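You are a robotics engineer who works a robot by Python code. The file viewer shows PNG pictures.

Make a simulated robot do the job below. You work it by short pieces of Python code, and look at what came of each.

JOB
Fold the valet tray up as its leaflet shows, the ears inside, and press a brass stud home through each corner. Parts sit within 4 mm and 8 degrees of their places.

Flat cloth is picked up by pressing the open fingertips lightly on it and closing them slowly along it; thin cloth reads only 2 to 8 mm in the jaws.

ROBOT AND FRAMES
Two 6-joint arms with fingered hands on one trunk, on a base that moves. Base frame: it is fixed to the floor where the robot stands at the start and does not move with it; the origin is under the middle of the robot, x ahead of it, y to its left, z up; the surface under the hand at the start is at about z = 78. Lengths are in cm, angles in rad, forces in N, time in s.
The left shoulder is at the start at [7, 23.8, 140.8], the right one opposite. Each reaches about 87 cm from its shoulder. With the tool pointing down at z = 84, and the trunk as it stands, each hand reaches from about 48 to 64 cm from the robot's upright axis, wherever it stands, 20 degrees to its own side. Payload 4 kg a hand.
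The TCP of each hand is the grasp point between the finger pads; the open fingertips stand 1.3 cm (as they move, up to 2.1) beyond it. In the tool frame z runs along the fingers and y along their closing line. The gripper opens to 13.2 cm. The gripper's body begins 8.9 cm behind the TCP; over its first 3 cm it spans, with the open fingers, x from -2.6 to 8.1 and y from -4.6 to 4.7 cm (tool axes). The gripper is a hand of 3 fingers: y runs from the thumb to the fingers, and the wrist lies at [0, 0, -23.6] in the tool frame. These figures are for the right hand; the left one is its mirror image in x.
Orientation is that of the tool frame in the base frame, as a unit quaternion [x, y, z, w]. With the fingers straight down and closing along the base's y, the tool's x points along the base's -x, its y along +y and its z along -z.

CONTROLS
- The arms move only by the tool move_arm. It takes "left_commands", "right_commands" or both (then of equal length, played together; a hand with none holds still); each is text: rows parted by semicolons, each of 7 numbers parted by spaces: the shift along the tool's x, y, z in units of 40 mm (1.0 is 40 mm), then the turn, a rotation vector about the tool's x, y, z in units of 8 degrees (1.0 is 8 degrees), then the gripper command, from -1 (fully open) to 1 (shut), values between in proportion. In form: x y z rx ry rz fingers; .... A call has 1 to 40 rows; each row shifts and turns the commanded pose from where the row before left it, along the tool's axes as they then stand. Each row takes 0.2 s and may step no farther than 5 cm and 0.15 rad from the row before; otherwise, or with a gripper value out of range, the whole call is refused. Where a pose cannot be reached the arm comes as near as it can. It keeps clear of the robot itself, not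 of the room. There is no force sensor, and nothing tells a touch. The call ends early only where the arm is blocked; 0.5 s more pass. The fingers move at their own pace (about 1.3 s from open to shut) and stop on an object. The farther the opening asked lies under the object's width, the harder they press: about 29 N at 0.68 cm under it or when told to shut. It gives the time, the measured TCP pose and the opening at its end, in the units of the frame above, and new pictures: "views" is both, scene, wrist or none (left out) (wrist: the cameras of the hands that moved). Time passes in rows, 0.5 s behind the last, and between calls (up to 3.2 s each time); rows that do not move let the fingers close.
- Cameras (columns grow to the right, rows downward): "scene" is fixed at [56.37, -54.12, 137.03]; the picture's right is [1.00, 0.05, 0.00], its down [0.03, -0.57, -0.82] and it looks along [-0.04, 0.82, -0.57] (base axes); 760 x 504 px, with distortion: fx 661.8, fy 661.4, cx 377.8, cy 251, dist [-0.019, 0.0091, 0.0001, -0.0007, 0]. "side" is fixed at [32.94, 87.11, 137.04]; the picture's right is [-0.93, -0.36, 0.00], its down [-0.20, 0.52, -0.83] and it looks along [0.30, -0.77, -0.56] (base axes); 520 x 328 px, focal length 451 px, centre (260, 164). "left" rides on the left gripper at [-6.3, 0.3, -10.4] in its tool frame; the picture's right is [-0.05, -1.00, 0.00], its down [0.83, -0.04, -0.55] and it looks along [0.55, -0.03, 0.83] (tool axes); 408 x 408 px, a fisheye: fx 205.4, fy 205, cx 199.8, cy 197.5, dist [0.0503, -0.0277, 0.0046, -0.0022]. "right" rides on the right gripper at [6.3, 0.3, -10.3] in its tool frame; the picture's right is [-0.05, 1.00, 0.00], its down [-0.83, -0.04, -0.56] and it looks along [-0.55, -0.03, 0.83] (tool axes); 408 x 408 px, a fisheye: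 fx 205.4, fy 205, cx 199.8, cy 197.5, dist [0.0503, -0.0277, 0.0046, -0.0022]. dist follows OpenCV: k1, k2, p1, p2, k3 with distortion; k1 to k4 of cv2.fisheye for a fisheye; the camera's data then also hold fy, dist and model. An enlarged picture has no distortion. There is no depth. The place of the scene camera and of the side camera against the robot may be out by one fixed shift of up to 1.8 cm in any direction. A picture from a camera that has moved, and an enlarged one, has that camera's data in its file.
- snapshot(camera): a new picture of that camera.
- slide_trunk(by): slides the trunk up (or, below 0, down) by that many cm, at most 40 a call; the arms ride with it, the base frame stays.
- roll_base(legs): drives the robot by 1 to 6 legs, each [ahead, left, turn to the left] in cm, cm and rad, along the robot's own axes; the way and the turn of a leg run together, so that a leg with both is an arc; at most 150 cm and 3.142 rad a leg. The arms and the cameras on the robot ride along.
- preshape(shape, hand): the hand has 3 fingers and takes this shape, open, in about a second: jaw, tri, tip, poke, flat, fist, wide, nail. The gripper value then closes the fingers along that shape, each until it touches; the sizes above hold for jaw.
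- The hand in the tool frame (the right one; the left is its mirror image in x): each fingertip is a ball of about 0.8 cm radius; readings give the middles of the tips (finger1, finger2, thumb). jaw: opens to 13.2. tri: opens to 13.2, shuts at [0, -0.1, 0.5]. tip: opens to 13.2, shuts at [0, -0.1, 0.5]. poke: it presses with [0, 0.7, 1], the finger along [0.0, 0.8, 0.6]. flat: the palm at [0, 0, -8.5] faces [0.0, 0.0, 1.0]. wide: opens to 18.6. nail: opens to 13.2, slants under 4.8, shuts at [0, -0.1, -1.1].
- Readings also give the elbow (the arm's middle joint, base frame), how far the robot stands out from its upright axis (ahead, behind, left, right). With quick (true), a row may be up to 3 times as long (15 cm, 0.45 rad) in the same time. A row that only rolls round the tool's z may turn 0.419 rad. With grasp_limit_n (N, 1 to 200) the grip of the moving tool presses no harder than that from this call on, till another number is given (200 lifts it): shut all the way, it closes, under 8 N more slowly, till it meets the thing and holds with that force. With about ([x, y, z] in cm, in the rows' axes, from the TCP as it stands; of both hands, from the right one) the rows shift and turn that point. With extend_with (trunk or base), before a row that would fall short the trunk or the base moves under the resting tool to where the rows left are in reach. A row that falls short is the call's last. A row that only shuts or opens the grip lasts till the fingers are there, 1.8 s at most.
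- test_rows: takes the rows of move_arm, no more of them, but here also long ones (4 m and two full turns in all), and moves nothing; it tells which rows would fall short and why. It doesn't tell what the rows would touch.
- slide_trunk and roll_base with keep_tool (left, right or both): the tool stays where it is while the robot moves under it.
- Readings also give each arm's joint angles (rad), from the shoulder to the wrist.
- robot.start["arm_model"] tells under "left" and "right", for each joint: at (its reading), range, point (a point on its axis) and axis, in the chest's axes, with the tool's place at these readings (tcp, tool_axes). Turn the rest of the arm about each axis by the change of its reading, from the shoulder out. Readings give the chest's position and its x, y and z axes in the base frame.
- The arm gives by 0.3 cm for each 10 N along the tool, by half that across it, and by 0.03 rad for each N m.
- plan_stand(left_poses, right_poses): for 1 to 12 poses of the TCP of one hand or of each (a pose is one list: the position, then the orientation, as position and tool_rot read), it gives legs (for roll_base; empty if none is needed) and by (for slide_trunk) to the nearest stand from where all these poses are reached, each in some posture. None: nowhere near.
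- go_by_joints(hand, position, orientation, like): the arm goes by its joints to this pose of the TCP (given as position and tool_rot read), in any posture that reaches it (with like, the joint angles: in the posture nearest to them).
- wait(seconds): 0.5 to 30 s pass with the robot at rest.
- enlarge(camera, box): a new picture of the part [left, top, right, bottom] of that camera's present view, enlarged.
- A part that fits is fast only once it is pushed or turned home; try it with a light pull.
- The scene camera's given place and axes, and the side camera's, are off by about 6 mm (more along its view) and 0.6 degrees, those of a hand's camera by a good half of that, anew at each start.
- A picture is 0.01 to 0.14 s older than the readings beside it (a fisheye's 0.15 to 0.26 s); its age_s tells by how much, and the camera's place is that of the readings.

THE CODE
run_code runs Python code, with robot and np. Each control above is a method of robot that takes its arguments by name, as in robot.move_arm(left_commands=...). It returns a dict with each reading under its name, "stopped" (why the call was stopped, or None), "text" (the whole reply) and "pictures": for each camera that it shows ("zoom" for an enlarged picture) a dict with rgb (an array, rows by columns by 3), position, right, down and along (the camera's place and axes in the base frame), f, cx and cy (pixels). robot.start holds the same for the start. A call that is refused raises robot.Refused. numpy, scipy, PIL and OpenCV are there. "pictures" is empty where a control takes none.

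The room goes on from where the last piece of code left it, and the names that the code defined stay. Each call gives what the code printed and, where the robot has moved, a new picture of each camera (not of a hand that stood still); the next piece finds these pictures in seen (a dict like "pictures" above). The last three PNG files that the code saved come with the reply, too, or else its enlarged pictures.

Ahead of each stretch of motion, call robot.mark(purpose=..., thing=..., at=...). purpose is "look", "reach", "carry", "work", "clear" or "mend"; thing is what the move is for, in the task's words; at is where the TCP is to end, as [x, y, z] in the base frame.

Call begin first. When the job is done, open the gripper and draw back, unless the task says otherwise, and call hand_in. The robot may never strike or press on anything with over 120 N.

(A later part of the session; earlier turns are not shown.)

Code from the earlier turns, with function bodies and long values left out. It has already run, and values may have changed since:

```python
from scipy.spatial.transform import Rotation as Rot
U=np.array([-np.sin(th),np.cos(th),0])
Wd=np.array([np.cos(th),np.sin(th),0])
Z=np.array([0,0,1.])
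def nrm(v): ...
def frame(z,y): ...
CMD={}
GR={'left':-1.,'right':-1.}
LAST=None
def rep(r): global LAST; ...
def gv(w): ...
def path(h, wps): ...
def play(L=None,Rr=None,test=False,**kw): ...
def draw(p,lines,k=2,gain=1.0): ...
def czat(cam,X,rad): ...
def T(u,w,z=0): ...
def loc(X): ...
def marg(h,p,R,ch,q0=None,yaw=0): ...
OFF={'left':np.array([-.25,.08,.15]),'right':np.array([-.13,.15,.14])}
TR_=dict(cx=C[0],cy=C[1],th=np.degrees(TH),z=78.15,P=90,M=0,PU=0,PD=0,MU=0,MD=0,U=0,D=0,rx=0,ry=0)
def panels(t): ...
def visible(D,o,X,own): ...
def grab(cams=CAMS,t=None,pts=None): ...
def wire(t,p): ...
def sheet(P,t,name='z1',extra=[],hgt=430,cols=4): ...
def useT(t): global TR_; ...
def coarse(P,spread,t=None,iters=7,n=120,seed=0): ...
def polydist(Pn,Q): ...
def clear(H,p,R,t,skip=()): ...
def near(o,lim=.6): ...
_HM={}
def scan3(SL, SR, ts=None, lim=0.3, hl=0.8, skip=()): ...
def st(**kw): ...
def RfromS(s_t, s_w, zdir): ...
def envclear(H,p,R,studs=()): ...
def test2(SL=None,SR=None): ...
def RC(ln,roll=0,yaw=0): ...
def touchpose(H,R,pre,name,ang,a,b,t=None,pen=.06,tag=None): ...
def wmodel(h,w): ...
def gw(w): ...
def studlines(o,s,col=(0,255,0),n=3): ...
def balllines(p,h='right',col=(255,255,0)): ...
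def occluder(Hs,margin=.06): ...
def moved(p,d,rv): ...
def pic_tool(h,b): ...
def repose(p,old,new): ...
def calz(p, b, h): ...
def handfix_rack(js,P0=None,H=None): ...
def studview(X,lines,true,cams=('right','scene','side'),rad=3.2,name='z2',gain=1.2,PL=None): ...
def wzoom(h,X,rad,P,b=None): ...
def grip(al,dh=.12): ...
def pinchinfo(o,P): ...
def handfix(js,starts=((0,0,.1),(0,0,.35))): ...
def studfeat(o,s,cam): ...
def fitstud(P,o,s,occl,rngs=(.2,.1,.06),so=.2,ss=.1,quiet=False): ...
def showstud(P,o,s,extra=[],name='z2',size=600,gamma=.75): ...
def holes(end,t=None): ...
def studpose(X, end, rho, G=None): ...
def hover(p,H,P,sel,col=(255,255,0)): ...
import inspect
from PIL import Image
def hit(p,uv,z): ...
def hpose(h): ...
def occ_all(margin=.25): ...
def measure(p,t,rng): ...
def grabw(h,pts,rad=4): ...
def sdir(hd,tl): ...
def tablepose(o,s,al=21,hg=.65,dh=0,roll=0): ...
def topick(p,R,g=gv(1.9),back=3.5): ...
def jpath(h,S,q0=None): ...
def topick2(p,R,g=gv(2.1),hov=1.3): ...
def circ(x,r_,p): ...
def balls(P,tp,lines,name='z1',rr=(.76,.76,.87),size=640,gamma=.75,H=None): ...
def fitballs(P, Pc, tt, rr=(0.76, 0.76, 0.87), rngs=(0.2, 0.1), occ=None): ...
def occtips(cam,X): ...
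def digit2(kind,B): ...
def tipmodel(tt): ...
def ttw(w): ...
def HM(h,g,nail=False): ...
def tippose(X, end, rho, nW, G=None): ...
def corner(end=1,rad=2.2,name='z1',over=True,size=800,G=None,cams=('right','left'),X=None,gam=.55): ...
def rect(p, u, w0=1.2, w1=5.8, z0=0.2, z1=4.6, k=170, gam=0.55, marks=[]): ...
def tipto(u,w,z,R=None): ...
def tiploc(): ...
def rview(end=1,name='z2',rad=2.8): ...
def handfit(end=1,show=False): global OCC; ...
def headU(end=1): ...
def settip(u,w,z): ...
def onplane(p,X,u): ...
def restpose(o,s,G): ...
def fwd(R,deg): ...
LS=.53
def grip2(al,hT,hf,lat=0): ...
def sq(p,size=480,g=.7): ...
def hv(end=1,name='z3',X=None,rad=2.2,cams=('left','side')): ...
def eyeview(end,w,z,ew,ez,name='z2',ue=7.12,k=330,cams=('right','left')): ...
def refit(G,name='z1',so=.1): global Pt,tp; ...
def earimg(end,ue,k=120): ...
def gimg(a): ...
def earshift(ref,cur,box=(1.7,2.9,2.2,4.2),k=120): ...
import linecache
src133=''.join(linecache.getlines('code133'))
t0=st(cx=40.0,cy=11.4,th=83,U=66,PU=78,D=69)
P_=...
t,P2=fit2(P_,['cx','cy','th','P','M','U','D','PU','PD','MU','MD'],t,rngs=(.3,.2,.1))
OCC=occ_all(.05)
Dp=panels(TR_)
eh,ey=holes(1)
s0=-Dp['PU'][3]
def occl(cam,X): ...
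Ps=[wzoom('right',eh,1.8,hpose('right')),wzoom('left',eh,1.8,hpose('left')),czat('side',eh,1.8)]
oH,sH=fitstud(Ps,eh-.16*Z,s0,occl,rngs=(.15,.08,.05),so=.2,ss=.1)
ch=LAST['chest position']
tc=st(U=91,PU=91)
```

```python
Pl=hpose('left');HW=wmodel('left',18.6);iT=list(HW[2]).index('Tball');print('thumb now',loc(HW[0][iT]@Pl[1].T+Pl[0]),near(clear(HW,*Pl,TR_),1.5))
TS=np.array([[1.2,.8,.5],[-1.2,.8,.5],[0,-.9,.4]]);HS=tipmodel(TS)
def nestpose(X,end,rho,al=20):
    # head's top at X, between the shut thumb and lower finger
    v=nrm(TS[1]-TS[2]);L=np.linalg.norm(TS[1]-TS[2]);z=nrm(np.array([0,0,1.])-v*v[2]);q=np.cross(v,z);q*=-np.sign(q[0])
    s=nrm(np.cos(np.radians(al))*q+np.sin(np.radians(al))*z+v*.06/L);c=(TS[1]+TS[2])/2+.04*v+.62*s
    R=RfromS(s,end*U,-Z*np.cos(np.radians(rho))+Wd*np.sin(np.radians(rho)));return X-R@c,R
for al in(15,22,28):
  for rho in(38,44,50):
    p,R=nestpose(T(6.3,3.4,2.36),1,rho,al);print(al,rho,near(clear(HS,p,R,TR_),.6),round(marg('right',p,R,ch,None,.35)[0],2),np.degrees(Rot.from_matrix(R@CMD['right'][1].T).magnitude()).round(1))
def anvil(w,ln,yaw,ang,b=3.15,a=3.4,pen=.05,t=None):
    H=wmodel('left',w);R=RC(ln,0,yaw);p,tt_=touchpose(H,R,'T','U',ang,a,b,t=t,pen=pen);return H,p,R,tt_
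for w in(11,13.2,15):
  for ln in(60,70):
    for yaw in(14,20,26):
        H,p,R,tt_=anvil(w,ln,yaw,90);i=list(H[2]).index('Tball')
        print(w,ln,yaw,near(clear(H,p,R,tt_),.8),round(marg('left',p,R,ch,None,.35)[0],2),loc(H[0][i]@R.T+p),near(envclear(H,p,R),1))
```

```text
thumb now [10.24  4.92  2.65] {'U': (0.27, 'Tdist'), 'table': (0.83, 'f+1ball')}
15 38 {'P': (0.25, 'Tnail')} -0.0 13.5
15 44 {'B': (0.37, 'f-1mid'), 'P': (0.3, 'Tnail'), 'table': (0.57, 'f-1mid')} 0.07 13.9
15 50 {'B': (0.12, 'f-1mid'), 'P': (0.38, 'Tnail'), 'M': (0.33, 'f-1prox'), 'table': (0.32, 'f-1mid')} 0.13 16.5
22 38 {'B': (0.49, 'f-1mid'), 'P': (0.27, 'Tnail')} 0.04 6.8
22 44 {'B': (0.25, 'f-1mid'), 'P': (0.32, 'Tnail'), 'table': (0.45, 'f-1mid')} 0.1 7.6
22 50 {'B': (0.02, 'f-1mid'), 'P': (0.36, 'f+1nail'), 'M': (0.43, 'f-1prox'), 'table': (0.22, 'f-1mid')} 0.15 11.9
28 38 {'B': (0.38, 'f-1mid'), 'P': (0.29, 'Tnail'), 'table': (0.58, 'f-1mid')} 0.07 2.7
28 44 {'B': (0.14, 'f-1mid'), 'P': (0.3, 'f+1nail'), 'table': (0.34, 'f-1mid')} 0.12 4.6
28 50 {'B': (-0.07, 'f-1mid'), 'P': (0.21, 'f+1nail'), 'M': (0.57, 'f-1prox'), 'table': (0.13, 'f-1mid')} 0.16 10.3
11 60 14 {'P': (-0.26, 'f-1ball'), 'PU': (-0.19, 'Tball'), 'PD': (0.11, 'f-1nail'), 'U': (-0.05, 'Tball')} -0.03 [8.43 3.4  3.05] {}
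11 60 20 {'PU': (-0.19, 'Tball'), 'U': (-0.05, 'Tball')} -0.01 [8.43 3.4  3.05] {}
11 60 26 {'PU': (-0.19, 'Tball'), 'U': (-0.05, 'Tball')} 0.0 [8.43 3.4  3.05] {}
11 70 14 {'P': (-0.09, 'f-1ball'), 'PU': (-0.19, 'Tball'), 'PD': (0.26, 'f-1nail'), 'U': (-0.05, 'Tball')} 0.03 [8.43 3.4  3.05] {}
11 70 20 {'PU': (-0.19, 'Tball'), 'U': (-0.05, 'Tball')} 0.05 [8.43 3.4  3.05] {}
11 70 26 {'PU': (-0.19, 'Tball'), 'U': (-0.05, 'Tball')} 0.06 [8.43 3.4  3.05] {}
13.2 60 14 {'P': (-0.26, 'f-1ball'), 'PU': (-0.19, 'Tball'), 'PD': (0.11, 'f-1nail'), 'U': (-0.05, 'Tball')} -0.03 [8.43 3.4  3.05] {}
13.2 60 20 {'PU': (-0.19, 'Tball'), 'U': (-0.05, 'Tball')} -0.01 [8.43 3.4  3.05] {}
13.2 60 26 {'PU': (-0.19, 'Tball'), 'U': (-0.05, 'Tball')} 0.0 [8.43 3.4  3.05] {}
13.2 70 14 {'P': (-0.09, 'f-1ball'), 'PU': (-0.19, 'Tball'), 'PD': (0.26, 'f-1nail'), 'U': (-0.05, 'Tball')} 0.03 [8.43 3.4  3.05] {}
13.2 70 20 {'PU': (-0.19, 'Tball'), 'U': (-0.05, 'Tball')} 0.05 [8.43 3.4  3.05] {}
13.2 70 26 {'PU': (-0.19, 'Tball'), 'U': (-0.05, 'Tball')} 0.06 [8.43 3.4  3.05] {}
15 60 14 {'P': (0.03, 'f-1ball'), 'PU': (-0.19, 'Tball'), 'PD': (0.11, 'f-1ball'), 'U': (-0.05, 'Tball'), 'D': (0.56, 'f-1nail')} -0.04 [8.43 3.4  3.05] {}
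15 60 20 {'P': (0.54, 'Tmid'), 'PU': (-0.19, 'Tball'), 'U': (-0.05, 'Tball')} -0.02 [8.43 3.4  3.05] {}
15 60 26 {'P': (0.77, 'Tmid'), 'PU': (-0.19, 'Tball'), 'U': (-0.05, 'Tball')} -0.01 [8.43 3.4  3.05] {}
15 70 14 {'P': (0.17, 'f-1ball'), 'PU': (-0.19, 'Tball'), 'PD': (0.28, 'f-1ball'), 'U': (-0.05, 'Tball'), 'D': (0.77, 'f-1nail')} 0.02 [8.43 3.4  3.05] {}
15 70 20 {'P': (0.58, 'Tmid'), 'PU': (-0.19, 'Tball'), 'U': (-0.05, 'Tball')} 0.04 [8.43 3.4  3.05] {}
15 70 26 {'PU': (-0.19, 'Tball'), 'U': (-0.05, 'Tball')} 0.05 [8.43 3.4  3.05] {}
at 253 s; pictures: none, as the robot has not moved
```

```python
def studclear(H,p,R,o,s):
    X=H[0]@R.T+p-o;h=-(X@s);rr=np.linalg.norm(X+np.outer(h,s),axis=1)
    prof=np.array([[0,0],[.775,0],[.775,.78],[.52,1.],[0,1.]]);d=polydist(prof,np.stack([rr,h],1))-H[1];k=d.argmin();return round(float(d[k]),2),str(H[2][k])
pN,RN=nestpose(T(6.27,3.37,2.35),1,42,26);pN=pN-OFF['right'];pc,Rc=CMD['right']
print(loc(pc+OFF['right']),loc(pN+OFF['right']),studclear(HS,pc+OFF['right'],Rc,oH,sH),studclear(HS,pN+OFF['right'],RN,oH,sH))
SR=path('right',[(2,pN-.35*U,RN,1.),(2,None,None,1.),(3,pN,RN,1.)]);SR=[(a,b_,1.) for a,b_,_ in SR]
print([studclear(HS,a[0]+OFF['right'],a[1],oH,sH)[0] for a in SR])
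WA,LN,YW=14,71,22;gA=gw(WA)
def apose(ang,pen=.05,**kw): H,p,R,tt_=anvil(WA,LN,YW,ang,pen=pen,**kw);return p-OFF['left'],R
pa,Ra=apose(69,-.5);print(loc(CMD['left'][0]),loc(pa))
SL=path('left',[(3,pa+.35*U+.5*Wd,Ra,-1.),(3,pa,Ra,gA),(3,apose(72)[0],Ra,gA),(3,apose(80)[0],Ra,gA),(1,None,None,None)])
SL=[(a,b_,-1. if i<2 else gA) for i,(a,b_,_) in enumerate(SL)]
print(scan3(SL,SR,lim=.3),test2(SL,SR))
```

```text
[4.4  3.56 2.85] [4.98 3.5  2.71] (0.62, 'f-1ball') (0.08, 'Tball')
[0.48, 0.38, 0.38, 0.38, 0.34, 0.23, 0.08]
[0.29 6.18 1.95] [3.04 6.56 2.18]
1 {'l': {}, 'r': {'B': (0.25, 'f-1mid')}} (5.53, 'Tdist', 'Tnail')
2 {'l': {}, 'r': {'B': (0.25, 'f-1mid')}} (3.32, 'Tball', 'Tnail')
3 {'l': {}, 'r': {'B': (0.25, 'f-1mid')}} (3.28, 'Tball', 'Tnail')
4 {'l': {}, 'r': {'B': (0.25, 'f-1mid')}} (3.16, 'Tball', 'Tnail')
5 {'l': {}, 'r': {'B': (0.25, 'f-1mid')}} (2.92, 'Tball', 'Tball')
6 {'l': {}, 'r': {'B': (0.25, 'f-1mid')}} (2.56, 'Tball', 'Tball')
7 {'l': {'U': (0.02, 'Tball')}, 'r': {'B': (0.25, 'f-1mid')}} (2.3, 'Tball', 'Tball')
8 {'l': {'U': (-0.22, 'Tball')}, 'r': {'B': (0.25, 'f-1mid')}} (2.07, 'Tball', 'Tball')
9 {'l': {'U': (-0.42, 'Tball')}, 'r': {'B': (0.25, 'f-1mid')}} (1.89, 'Tball', 'Tball')
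10 {'l': {'U': (-0.59, 'Tball')}, 'r': {'B': (0.25, 'f-1mid')}} (1.73, 'Tball', 'Tball')
11 {'l': {'U': (-0.67, 'Tball')}, 'r': {'B': (0.25, 'f-1mid')}} (1.67, 'Tball', 'Tball')
12 {'l': {'U': (-0.67, 'Tball')}, 'r': {'B': (0.25, 'f-1mid')}} (1.67, 'Tball', 'Tball')
-0.67 True
at 253 s; pictures: scene, side
```

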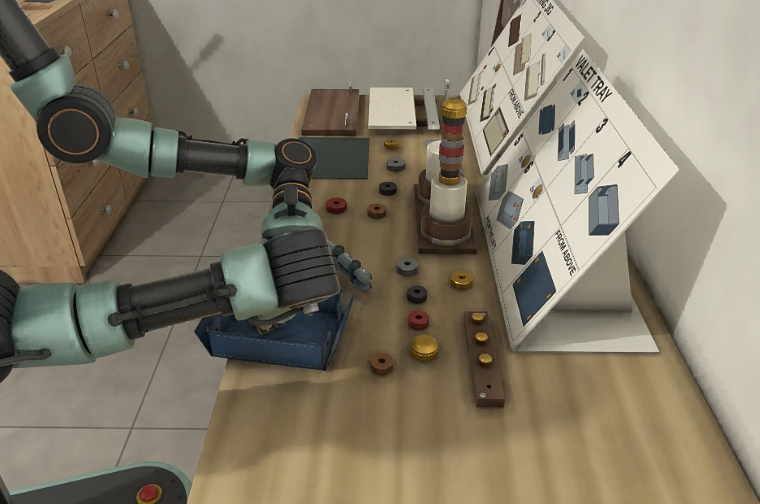

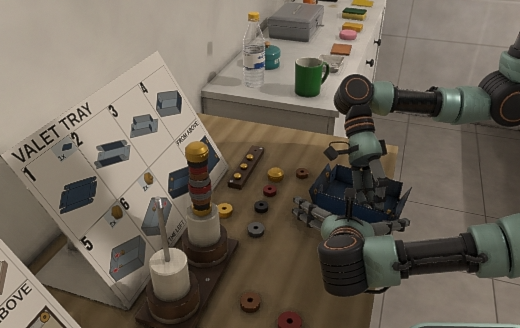

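```python
SL=path('left',[(3,pa+.35*U+.5*Wd,Ra,-1.),(3,pa,Ra,gA),(3,apose(72)[0],Ra,gA),(1,None,None,None)])
SL=[(a,b_,-1. if i<2 else gA) for i,(a,b_,_) in enumerate(SL)]
robot.mark(purpose='mend',thing='first brass stud, to be pressed home between both hands',at=list(map(float,SL[-1][0])))
r=play(SL,SR,grasp_limit_n=200)
def v3(X,rad=2.4,name='z3',cams=('right','left','side'),size=640,lines=None):
    ims=[]
    for c in cams:
        p=wzoom(c,X,rad,hpose(c)) if c in('left','right') else czat(c,X,rad)
        if lines is not None:
            L=wire(TR_,p)+lines
            for h in('left','right'):
                Pc=hpose(h);L=L+[(circ(x,r_,p),(255,0,255)) for x,r_ in zip(np.array(LAST[h+'_fingertips'])@Pc[1].T+Pc[0],(.76,.76,.87)) if np.linalg.norm(x-X)<5]
            p=dict(p,rgb=draw(p,L,k=2))
        ims.append(sq(p,size,.6))
    Image.fromarray(np.hstack(ims)).save(name+'.png')
v3(T(7.8,3.4,2.4));v3(T(7.8,3.4,2.4),name='z2',lines=studlines(oH,sH,n=4))
```

```text
t 255.3 stopped None base [-2.07, 6.92, 0.35] chest [-1.58, 6.93, 128.75]
left [38.73 18.23 80.91] err [ 0.36 -0.18  0.19] rot [ 0.1  0.4 -0.2] w 13.78 [[-1.23, 7.73, 0.32], [1.27, 7.82, 0.24], [-0.09, -8.17, 0.11]] [0.108, -0.105, 0.0, 1.279, 1.126, -1.567, -0.187]
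right [35.34 15.47 81.02] err [ 0.39 -0.31  0.28] rot [ 0.1 -0.1  0.1] w 0.0 [[1.21, 0.17, 0.31], [-1.17, -0.08, 0.23], [-0.02, 0.06, 0.16]] [-0.033, -0.059, 0.0, 1.702, 0.787, -1.763, 1.374]
at 258 s; pictures: scene, right, left, side, z3.png, z2.png
```

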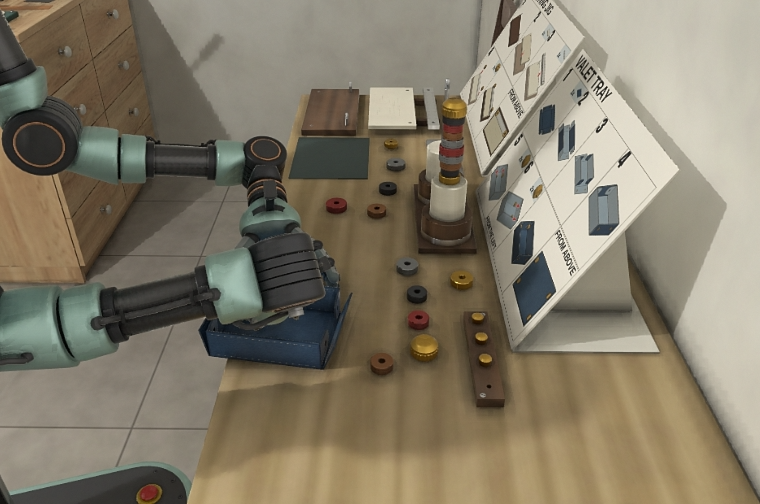

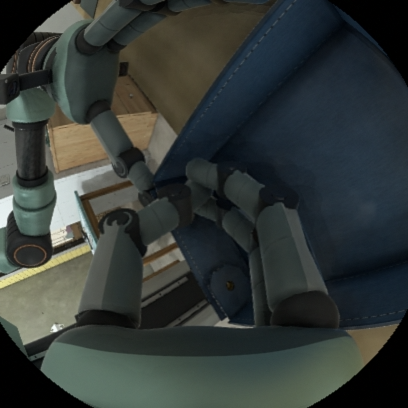

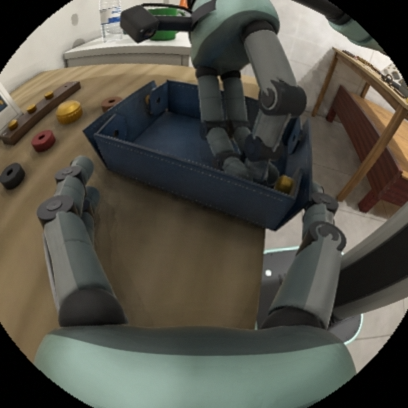

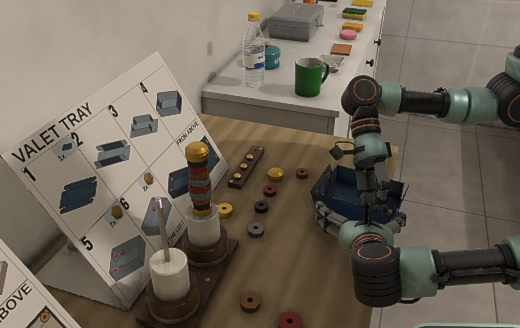

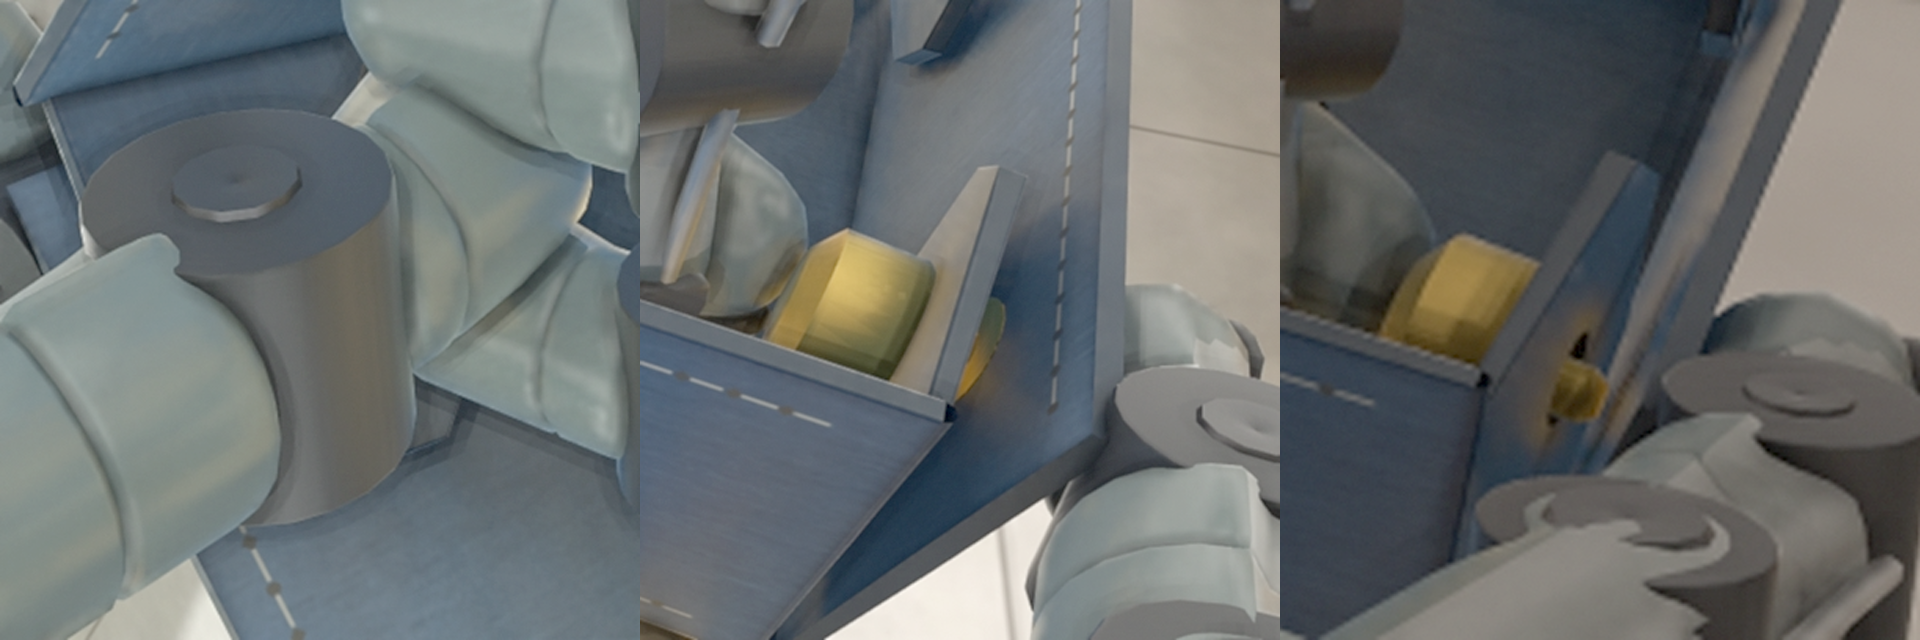

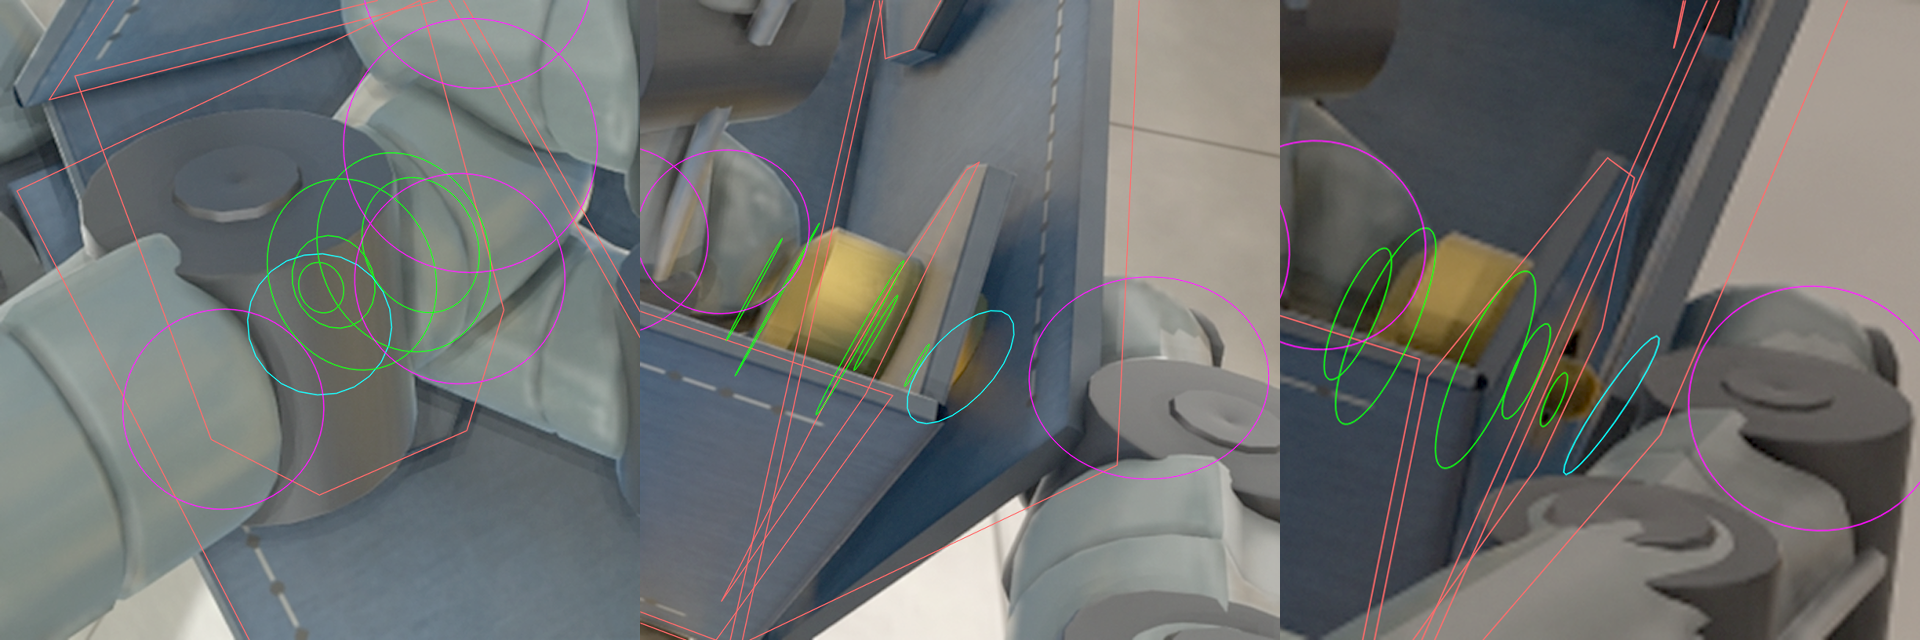

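```python
TS=np.array([[1.2,.1,.3],[-1.2,-.05,.25],[0,.05,.16]])
def tipmodel_x(tt):
    H=tipmodel(np.array([[1.2,.8,.5],[-1.2,.8,.5],[0,-.9,.4]]));X=H[0].copy()
    for tg,j,ref in(('f+1',0,[1.2,.8,.5]),('f-1',1,[-1.2,.8,.5]),('T',2,[0,-.9,.4])):
        k=np.char.startswith(H[2],tg);wgt=np.clip((X[k,2]+9.1)/8.5,0,1)[:,None];X[k]+=wgt*(tt[j]-ref)
    return X,H[1],H[2]
HS=tipmodel_x(TS)
_HMa=HM
def HM(h,g,nail=False): return HS if (h=='right' and g>.99) else _HMa(h,g,nail)
OCC=occ_all(.15)
t0=st(cx=39.62,cy=11.6,U=79,PU=83)
P_=grab(('scene','side'),t0)+grabw('left',[T(7.8,3.5,2.5),T(-7.3,3.5,2.5),T(-7.3,-3.5,2.5),T(0,5.5,3)],5)
t=coarse(P_,dict(cx=.15,cy=.15,th=1,U=3,PU=3),t0)
t,P2=fit2(P_,['cx','cy','th','P','M','U','D','PU','PD','MD'],t,rngs=(.25,.15,.1));useT(t)
Dp=panels(TR_);eh,ey=holes(1);s0=-Dp['PU'][3]
Ps=[wzoom('left',eh,1.8,hpose('left')),czat('side',eh,1.8)]
oH,sH=fitstud(Ps,eh-.16*Z,s0,occl,rngs=(.15,.08,.05),so=.2,ss=.1)
print('hole',loc(eh),'eyelet',loc(ey),'stud',loc(oH),'tip',loc(oH+LS*sH),'top',loc(oH-sH),np.round([sH@U,sH@Wd,sH[2]],2))
for h in('left','right'): Pc=hpose(h);print(h,loc(np.array(LAST[h+'_fingertips'])@Pc[1].T+Pc[0]).tolist())
v3(T(7.6,3.4,2.4),name='z2',lines=studlines(oH,sH,n=4),cams=('left','side'),size=900)
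```

```text
{'cx': 39.81, 'cy': 11.62, 'th': 83.32, 'P': 84.96, 'M': 90.32, 'U': 88.77, 'D': 69.76, 'PU': 86.34, 'PD': 88.07, 'MD': 89.44} {'M': 269, 'U': 14, 'MD': 181, 'P': 275, 'PD': 129, 'D': 136, 'MU': 30} med res mm 0.16 {'left': [0.06, -0.05, -0.13], 'scene': [-0.06, 0.01, 0.08], 'side': [-0.05, -0.06, 0.07]}
stud fit: shift [0.05 0.15 0.08] tilt deg [1.7 5. ] res 0.007 [51, 37]
hole [7.25 3.62 2.56] eyelet [7.45 3.4  2.4 ] stud [7.21 3.83 2.53] tip [7.74 3.89 2.56] top [6.22 3.71 2.46] [0.99 0.12 0.06]
left [[-5.46, 8.69, 3.71], [-5.21, 9.55, 1.38], [9.51, 3.3, 2.7]]
right [[3.98, 4.43, 2.51], [5.84, 2.92, 2.48], [4.88, 3.57, 2.56]]
at 264 s; pictures: z2.png
```

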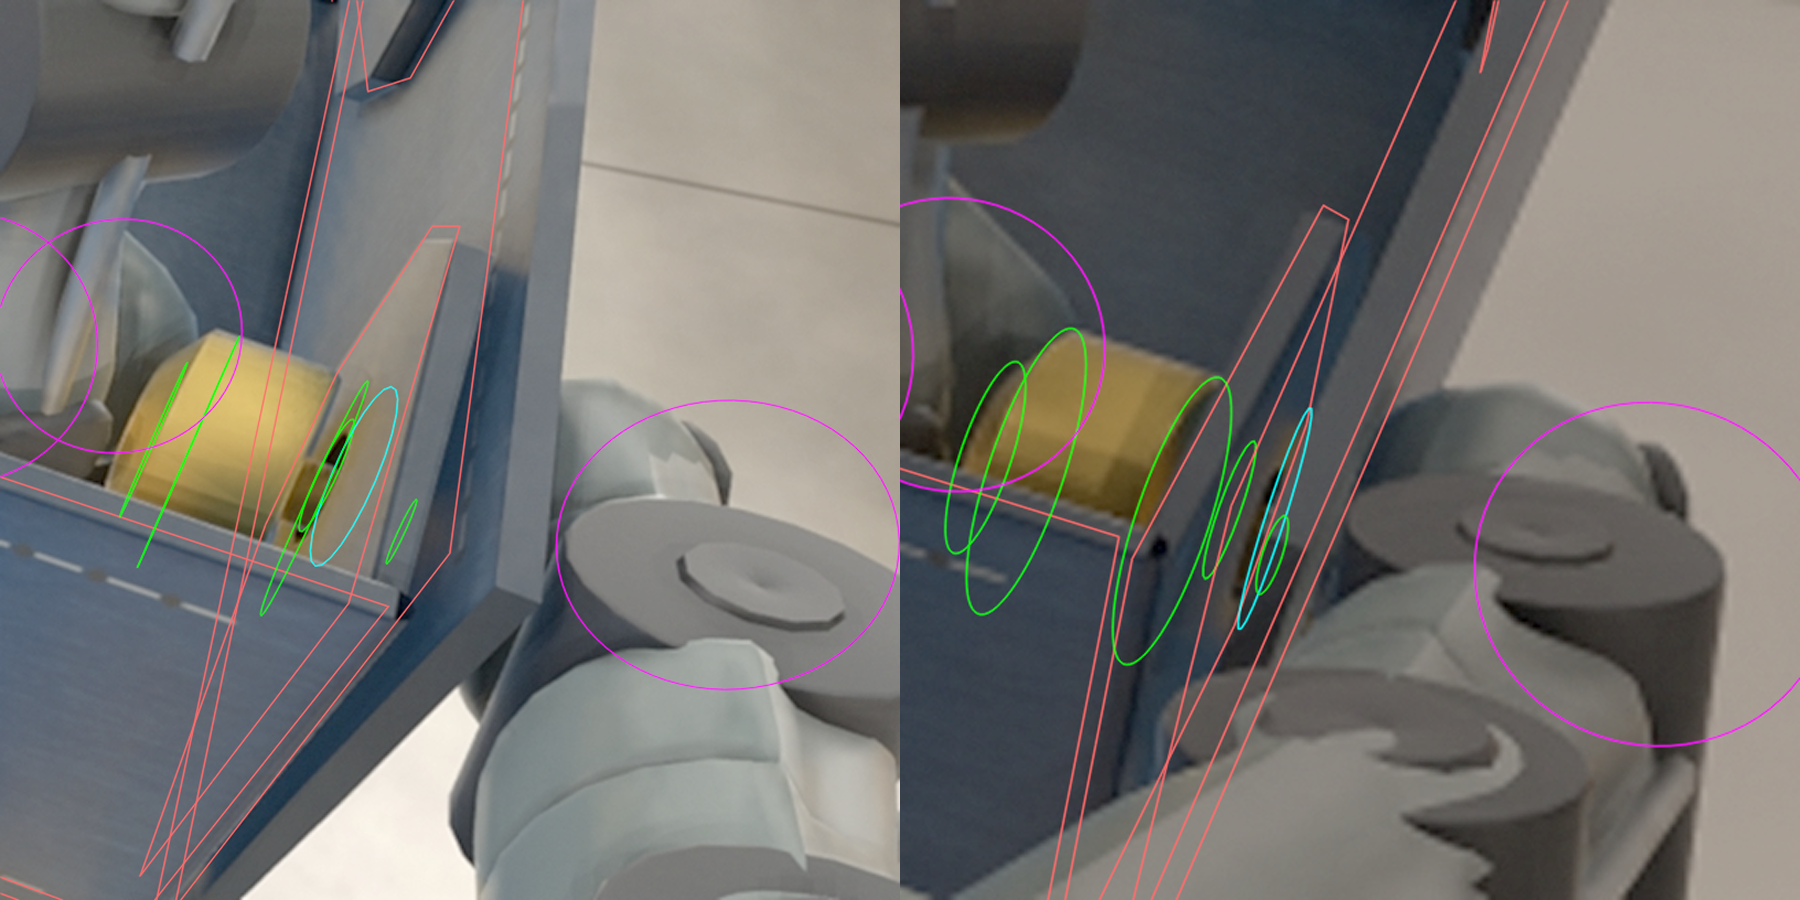

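```python
rep(robot.wait(seconds=.5))
for h in('left','right'): Pc=hpose(h);print(h,loc(np.array(LAST[h+'_fingertips'])@Pc[1].T+Pc[0]).tolist())
v3(T(7.3,3.4,2.4),name='z2',lines=[],cams=('left','side'),size=900);v3(T(7.3,3.4,2.4),name='z3',cams=('right','left','side'),rad=2)
```

```text
t 266.2 stopped None base [-2.07, 6.92, 0.35] chest [-1.59, 6.92, 128.75]
left [38.6  18.28 80.92] err [ 0.23 -0.13  0.2 ] rot [-0.   0.6 -0.4] w 13.59 [[-1.23, 7.73, 0.32], [1.27, 7.82, 0.24], [0.0, -7.35, 0.41]] [0.108, -0.105, 0.0, 1.279, 1.126, -1.571, -0.185]
right [35.47 15.49 81.09] err [ 0.52 -0.29  0.35] rot [ 0.1 -0.1  0.1] w 0.0 [[1.23, 0.26, 0.44], [-1.24, 0.23, 0.48], [-0.05, -0.26, 0.29]] [-0.031, -0.058, 0.0, 1.702, 0.789, -1.765, 1.375]
left [[-5.46, 8.69, 3.71], [-5.21, 9.55, 1.38], [8.65, 3.37, 2.52]]
right [[3.98, 4.48, 2.36], [5.84, 2.88, 2.08], [5.12, 3.77, 2.7]]
at 269 s; pictures: scene, left, side, z2.png, z3.png
```

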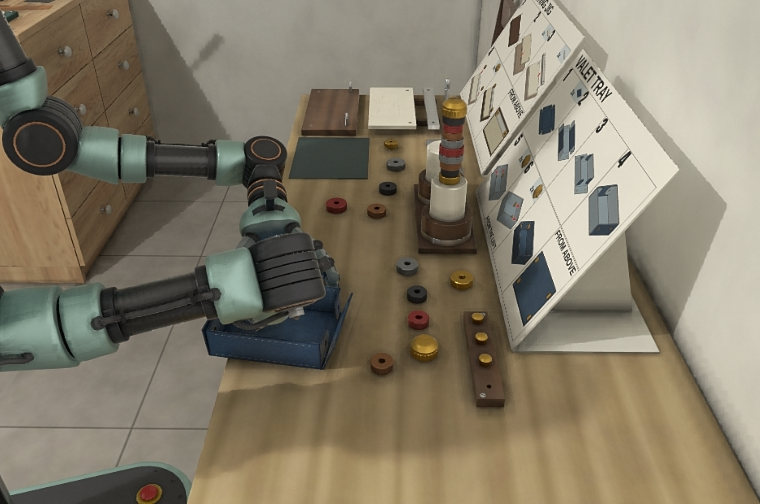

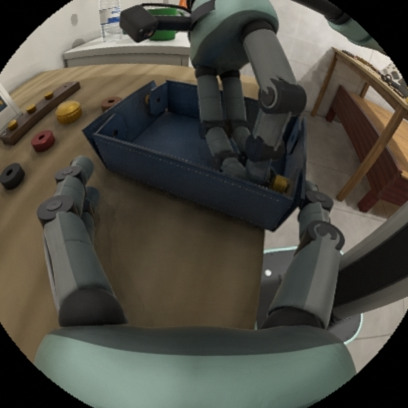

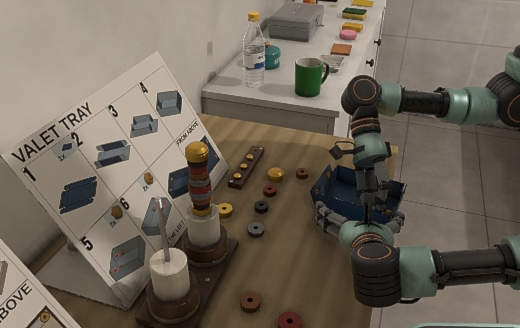

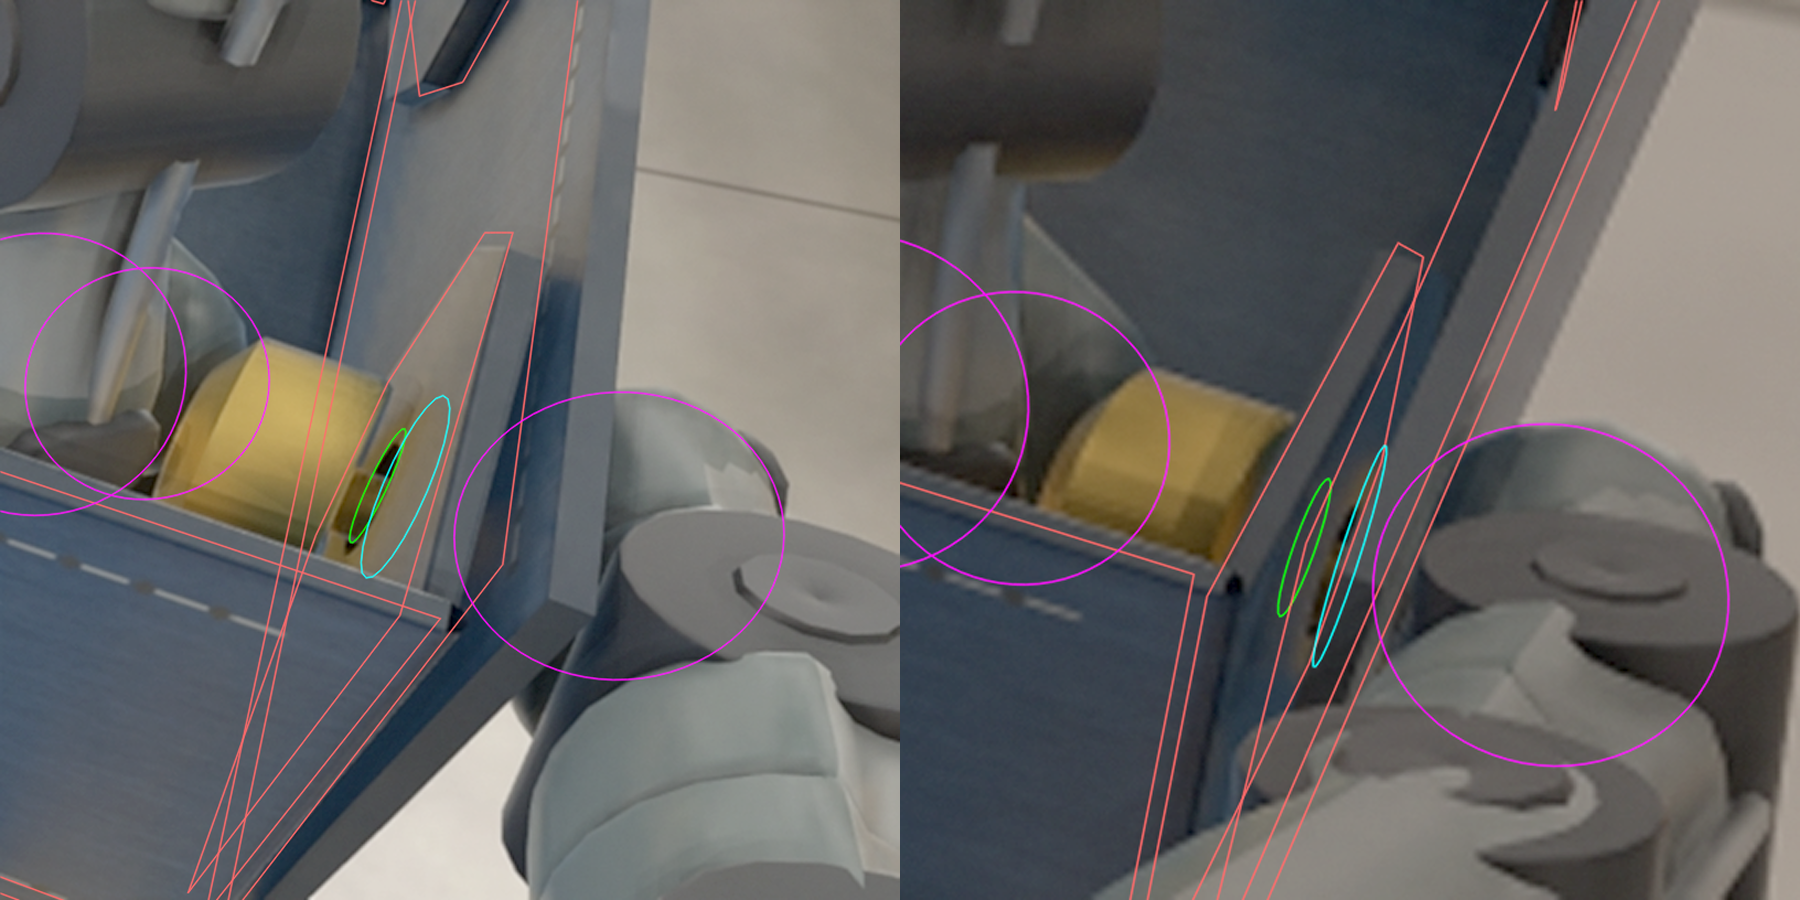

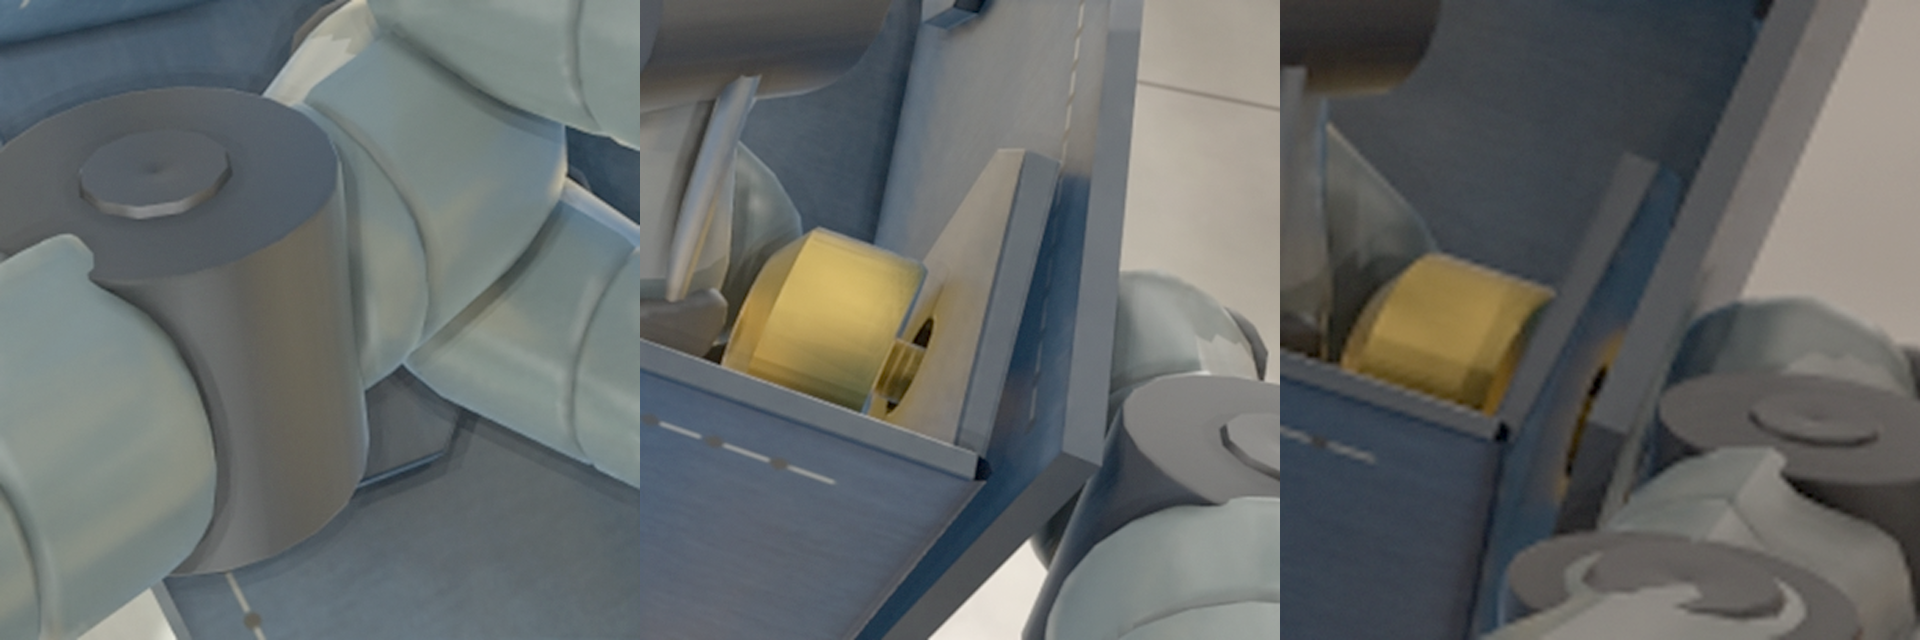

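```python
pc,Rc=CMD['right'];pl0,Rl0=CMD['left']
SR=[(pc+k*U+.04*Wd*min(1,k/.3),Rc,1.) for k in(.14,.28,.4,.46,.46,.46,.46,.46)]
SL=[(pl0+k*U-.15*k*Z,Rl0,GR['left']) for k in(.13,.27,.45,.7,1.0,1.3,1.5,1.5)]
if test2(SL,SR):
    r=play(SL,SR)
    v3(T(7.6,3.4,2.4),name='z3',cams=('left','side'),rad=2,size=800)
```

```text
t 272.6 stopped None base [-2.07, 6.92, 0.35] chest [-1.59, 6.92, 128.75]
left [37.13 18.49 80.68] err [ 0.25 -0.09  0.18] rot [-0.   0.4 -0.1] w 13.75 [[-1.23, 7.73, 0.32], [1.27, 7.82, 0.24], [0.03, -7.8, 0.29]] [0.065, -0.093, 0.0, 1.326, 1.136, -1.574, -0.187]
right [34.92 15.52 80.97] err [ 0.42 -0.35  0.23] rot [ 0.2 -0.   0.2] w 0.0 [[1.17, 0.28, 0.5], [-1.24, 0.23, 0.48], [-0.02, -0.3, 0.4]] [-0.045, -0.068, 0.0, 1.714, 0.778, -1.765, 1.374]
at 273 s; pictures: scene, right, left, side, z3.png
```

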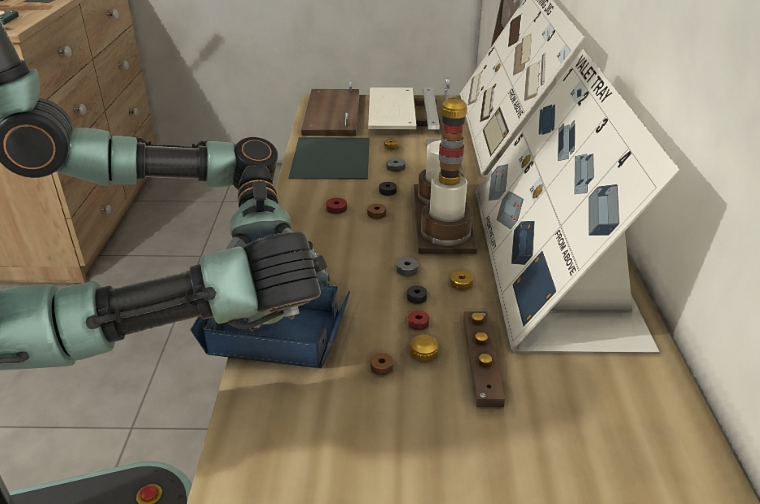

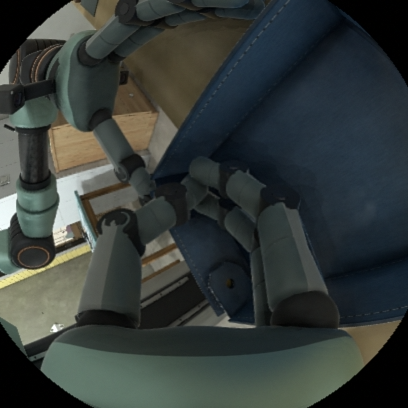

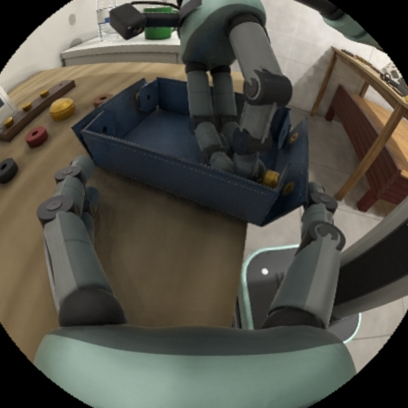

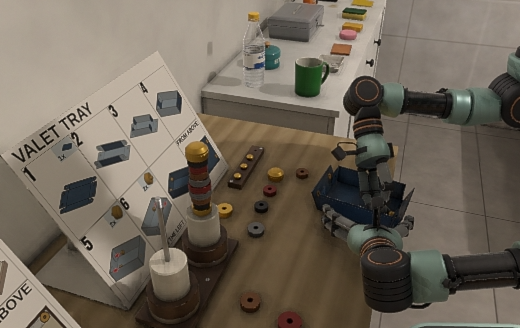

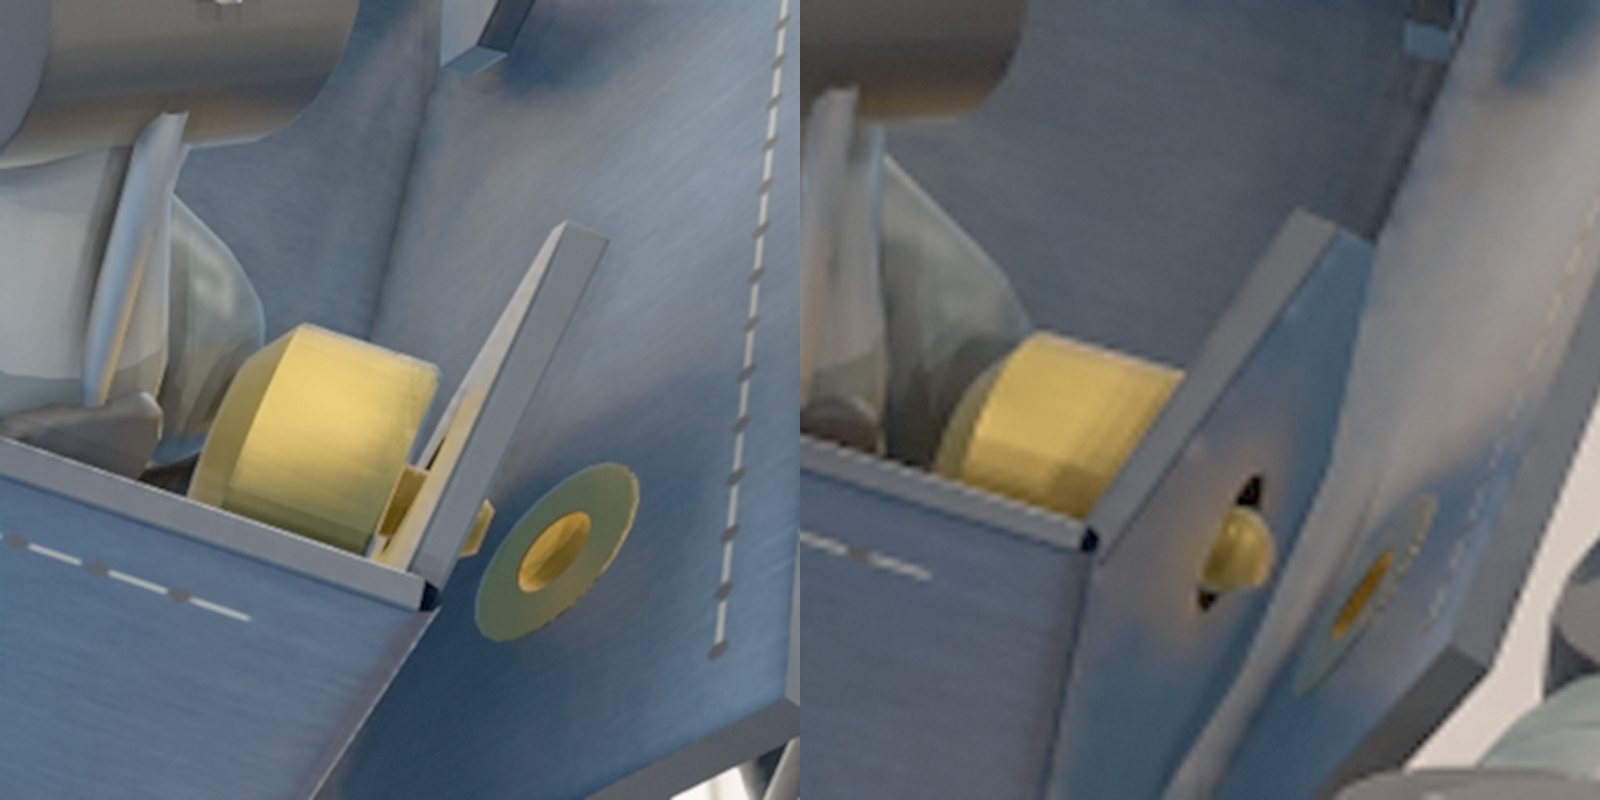

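```python
pc,Rc=CMD['right']
SR=[(pc+k*U,Rc,g) for k,g in((.12,1.),(.24,1.),(.24,1.),(-.1,1.),(-.45,1.),(-.5,gv(2.2)),(-.5,gv(2.2)),(-.5,gv(2.2)))]
r=play(None,SR)
OCC=occ_all(.1)
t0=st(cx=39.6,cy=11.62,U=68,PU=79,P=85.5)
P_=grab(('scene','side'),t0)+grabw('left',[T(7.8,3.5,2.5),T(-7.3,3.5,2.5),T(-7.3,-3.5,2.5),T(0,5.5,3)],5)+grabw('right',[T(7.8,3.5,2.5),T(7.8,-3.5,2.5),T(2,5.5,3)])
t=coarse(P_,dict(cx=.2,cy=.15,th=1,U=3,PU=3,P=2),t0)
t,P2=fit2(P_,['cx','cy','th','P','M','U','D','PU','PD','MD','MU'],t,rngs=(.25,.15,.1));useT(t)
for a,b_ in zip(P_,P2): print(a['cam'],(b_['position']-a['position']).round(2),end='; ')
Dp=panels(TR_);eh,ey=holes(1);s0=-Dp['PU'][3];OCC=occ_all(.03)
Ps=[wzoom('right',eh,1.8,hpose('right')),wzoom('left',eh,1.8,hpose('left')),czat('side',eh,1.8)]
oH,sH=fitstud(Ps,eh-.16*Z,s0,occl,rngs=(.15,.08,.05),so=.2,ss=.1);showstud(Ps,oH,sH,name='z1',size=640,gamma=.6)
print('hole',loc(eh),'eyelet',loc(ey),'stud',loc(oH),'tip',loc(oH+LS*sH),'top',loc(oH-sH),np.round([sH@U,sH@Wd,sH[2]],2))
```

```text
t 277.4 stopped None base [-2.07, 6.92, 0.35] chest [-1.7, 6.73, 128.68]
left [37.12 18.49 80.68] err [ 0.24 -0.09  0.18] rot [-0.   0.4 -0.1] w 13.87 [[-1.23, 7.73, 0.32], [1.27, 7.82, 0.24], [-0.03, -7.92, 0.2]] [0.065, -0.093, 0.0, 1.325, 1.136, -1.574, -0.187]
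right [35.43 15.51 81.04] err [ 0.43 -0.3   0.3 ] rot [0.2 0.1 0.2] w 2.18 [[1.24, 1.9, 0.41], [-1.21, 1.68, 0.43], [-0.09, -1.98, 0.39]] [-0.03, -0.061, 0.0, 1.702, 0.785, -1.765, 1.375]
{'cx': 39.24, 'cy': 11.99, 'th': 83.6, 'P': 84.98, 'M': 90.31, 'U': 67.61, 'D': 69.52, 'PU': 78.72, 'PD': 87.94, 'MD': 88.92, 'MU': 84.81} {'M': 278, 'U': 140, 'MD': 185, 'P': 371, 'PU': 77, 'PD': 119, 'D': 137, 'MU': 53} med res mm 0.16 {'left': [0.0, 0.04, 0.0], 'right': [-0.09, -0.02, 0.11], 'scene': [-0.0, -0.03, 0.02], 'side': [0.01, -0.01, 0.04]}
scene [-0.    0.03  0.02]; scene [-0.    0.03  0.02]; side [ 0.01 -0.04 -0.02]; side [ 0.01 -0.04 -0.02]; left [-0.01  0.03 -0.02]; left [-0.01  0.03 -0.02]; left [-0.01  0.03 -0.02]; left [-0.01  0.03 -0.02]; right [-0.11  0.09 -0.01]; right [-0.11  0.09 -0.01]; right [-0.11  0.09 -0.01]; stud fit: shift [ 0.04 -0.03  0.03] tilt deg [-4.9 -5.2] res 0.015 [33, 63, 5]
hole [7.53 3.65 2.55] eyelet [8.36 3.4  2.25] stud [7.49 3.59 2.33] tip [8.   3.67 2.25] top [6.51 3.43 2.46] [ 0.98  0.16 -0.14]
at 277 s; pictures: scene, right, side, z1.png
```

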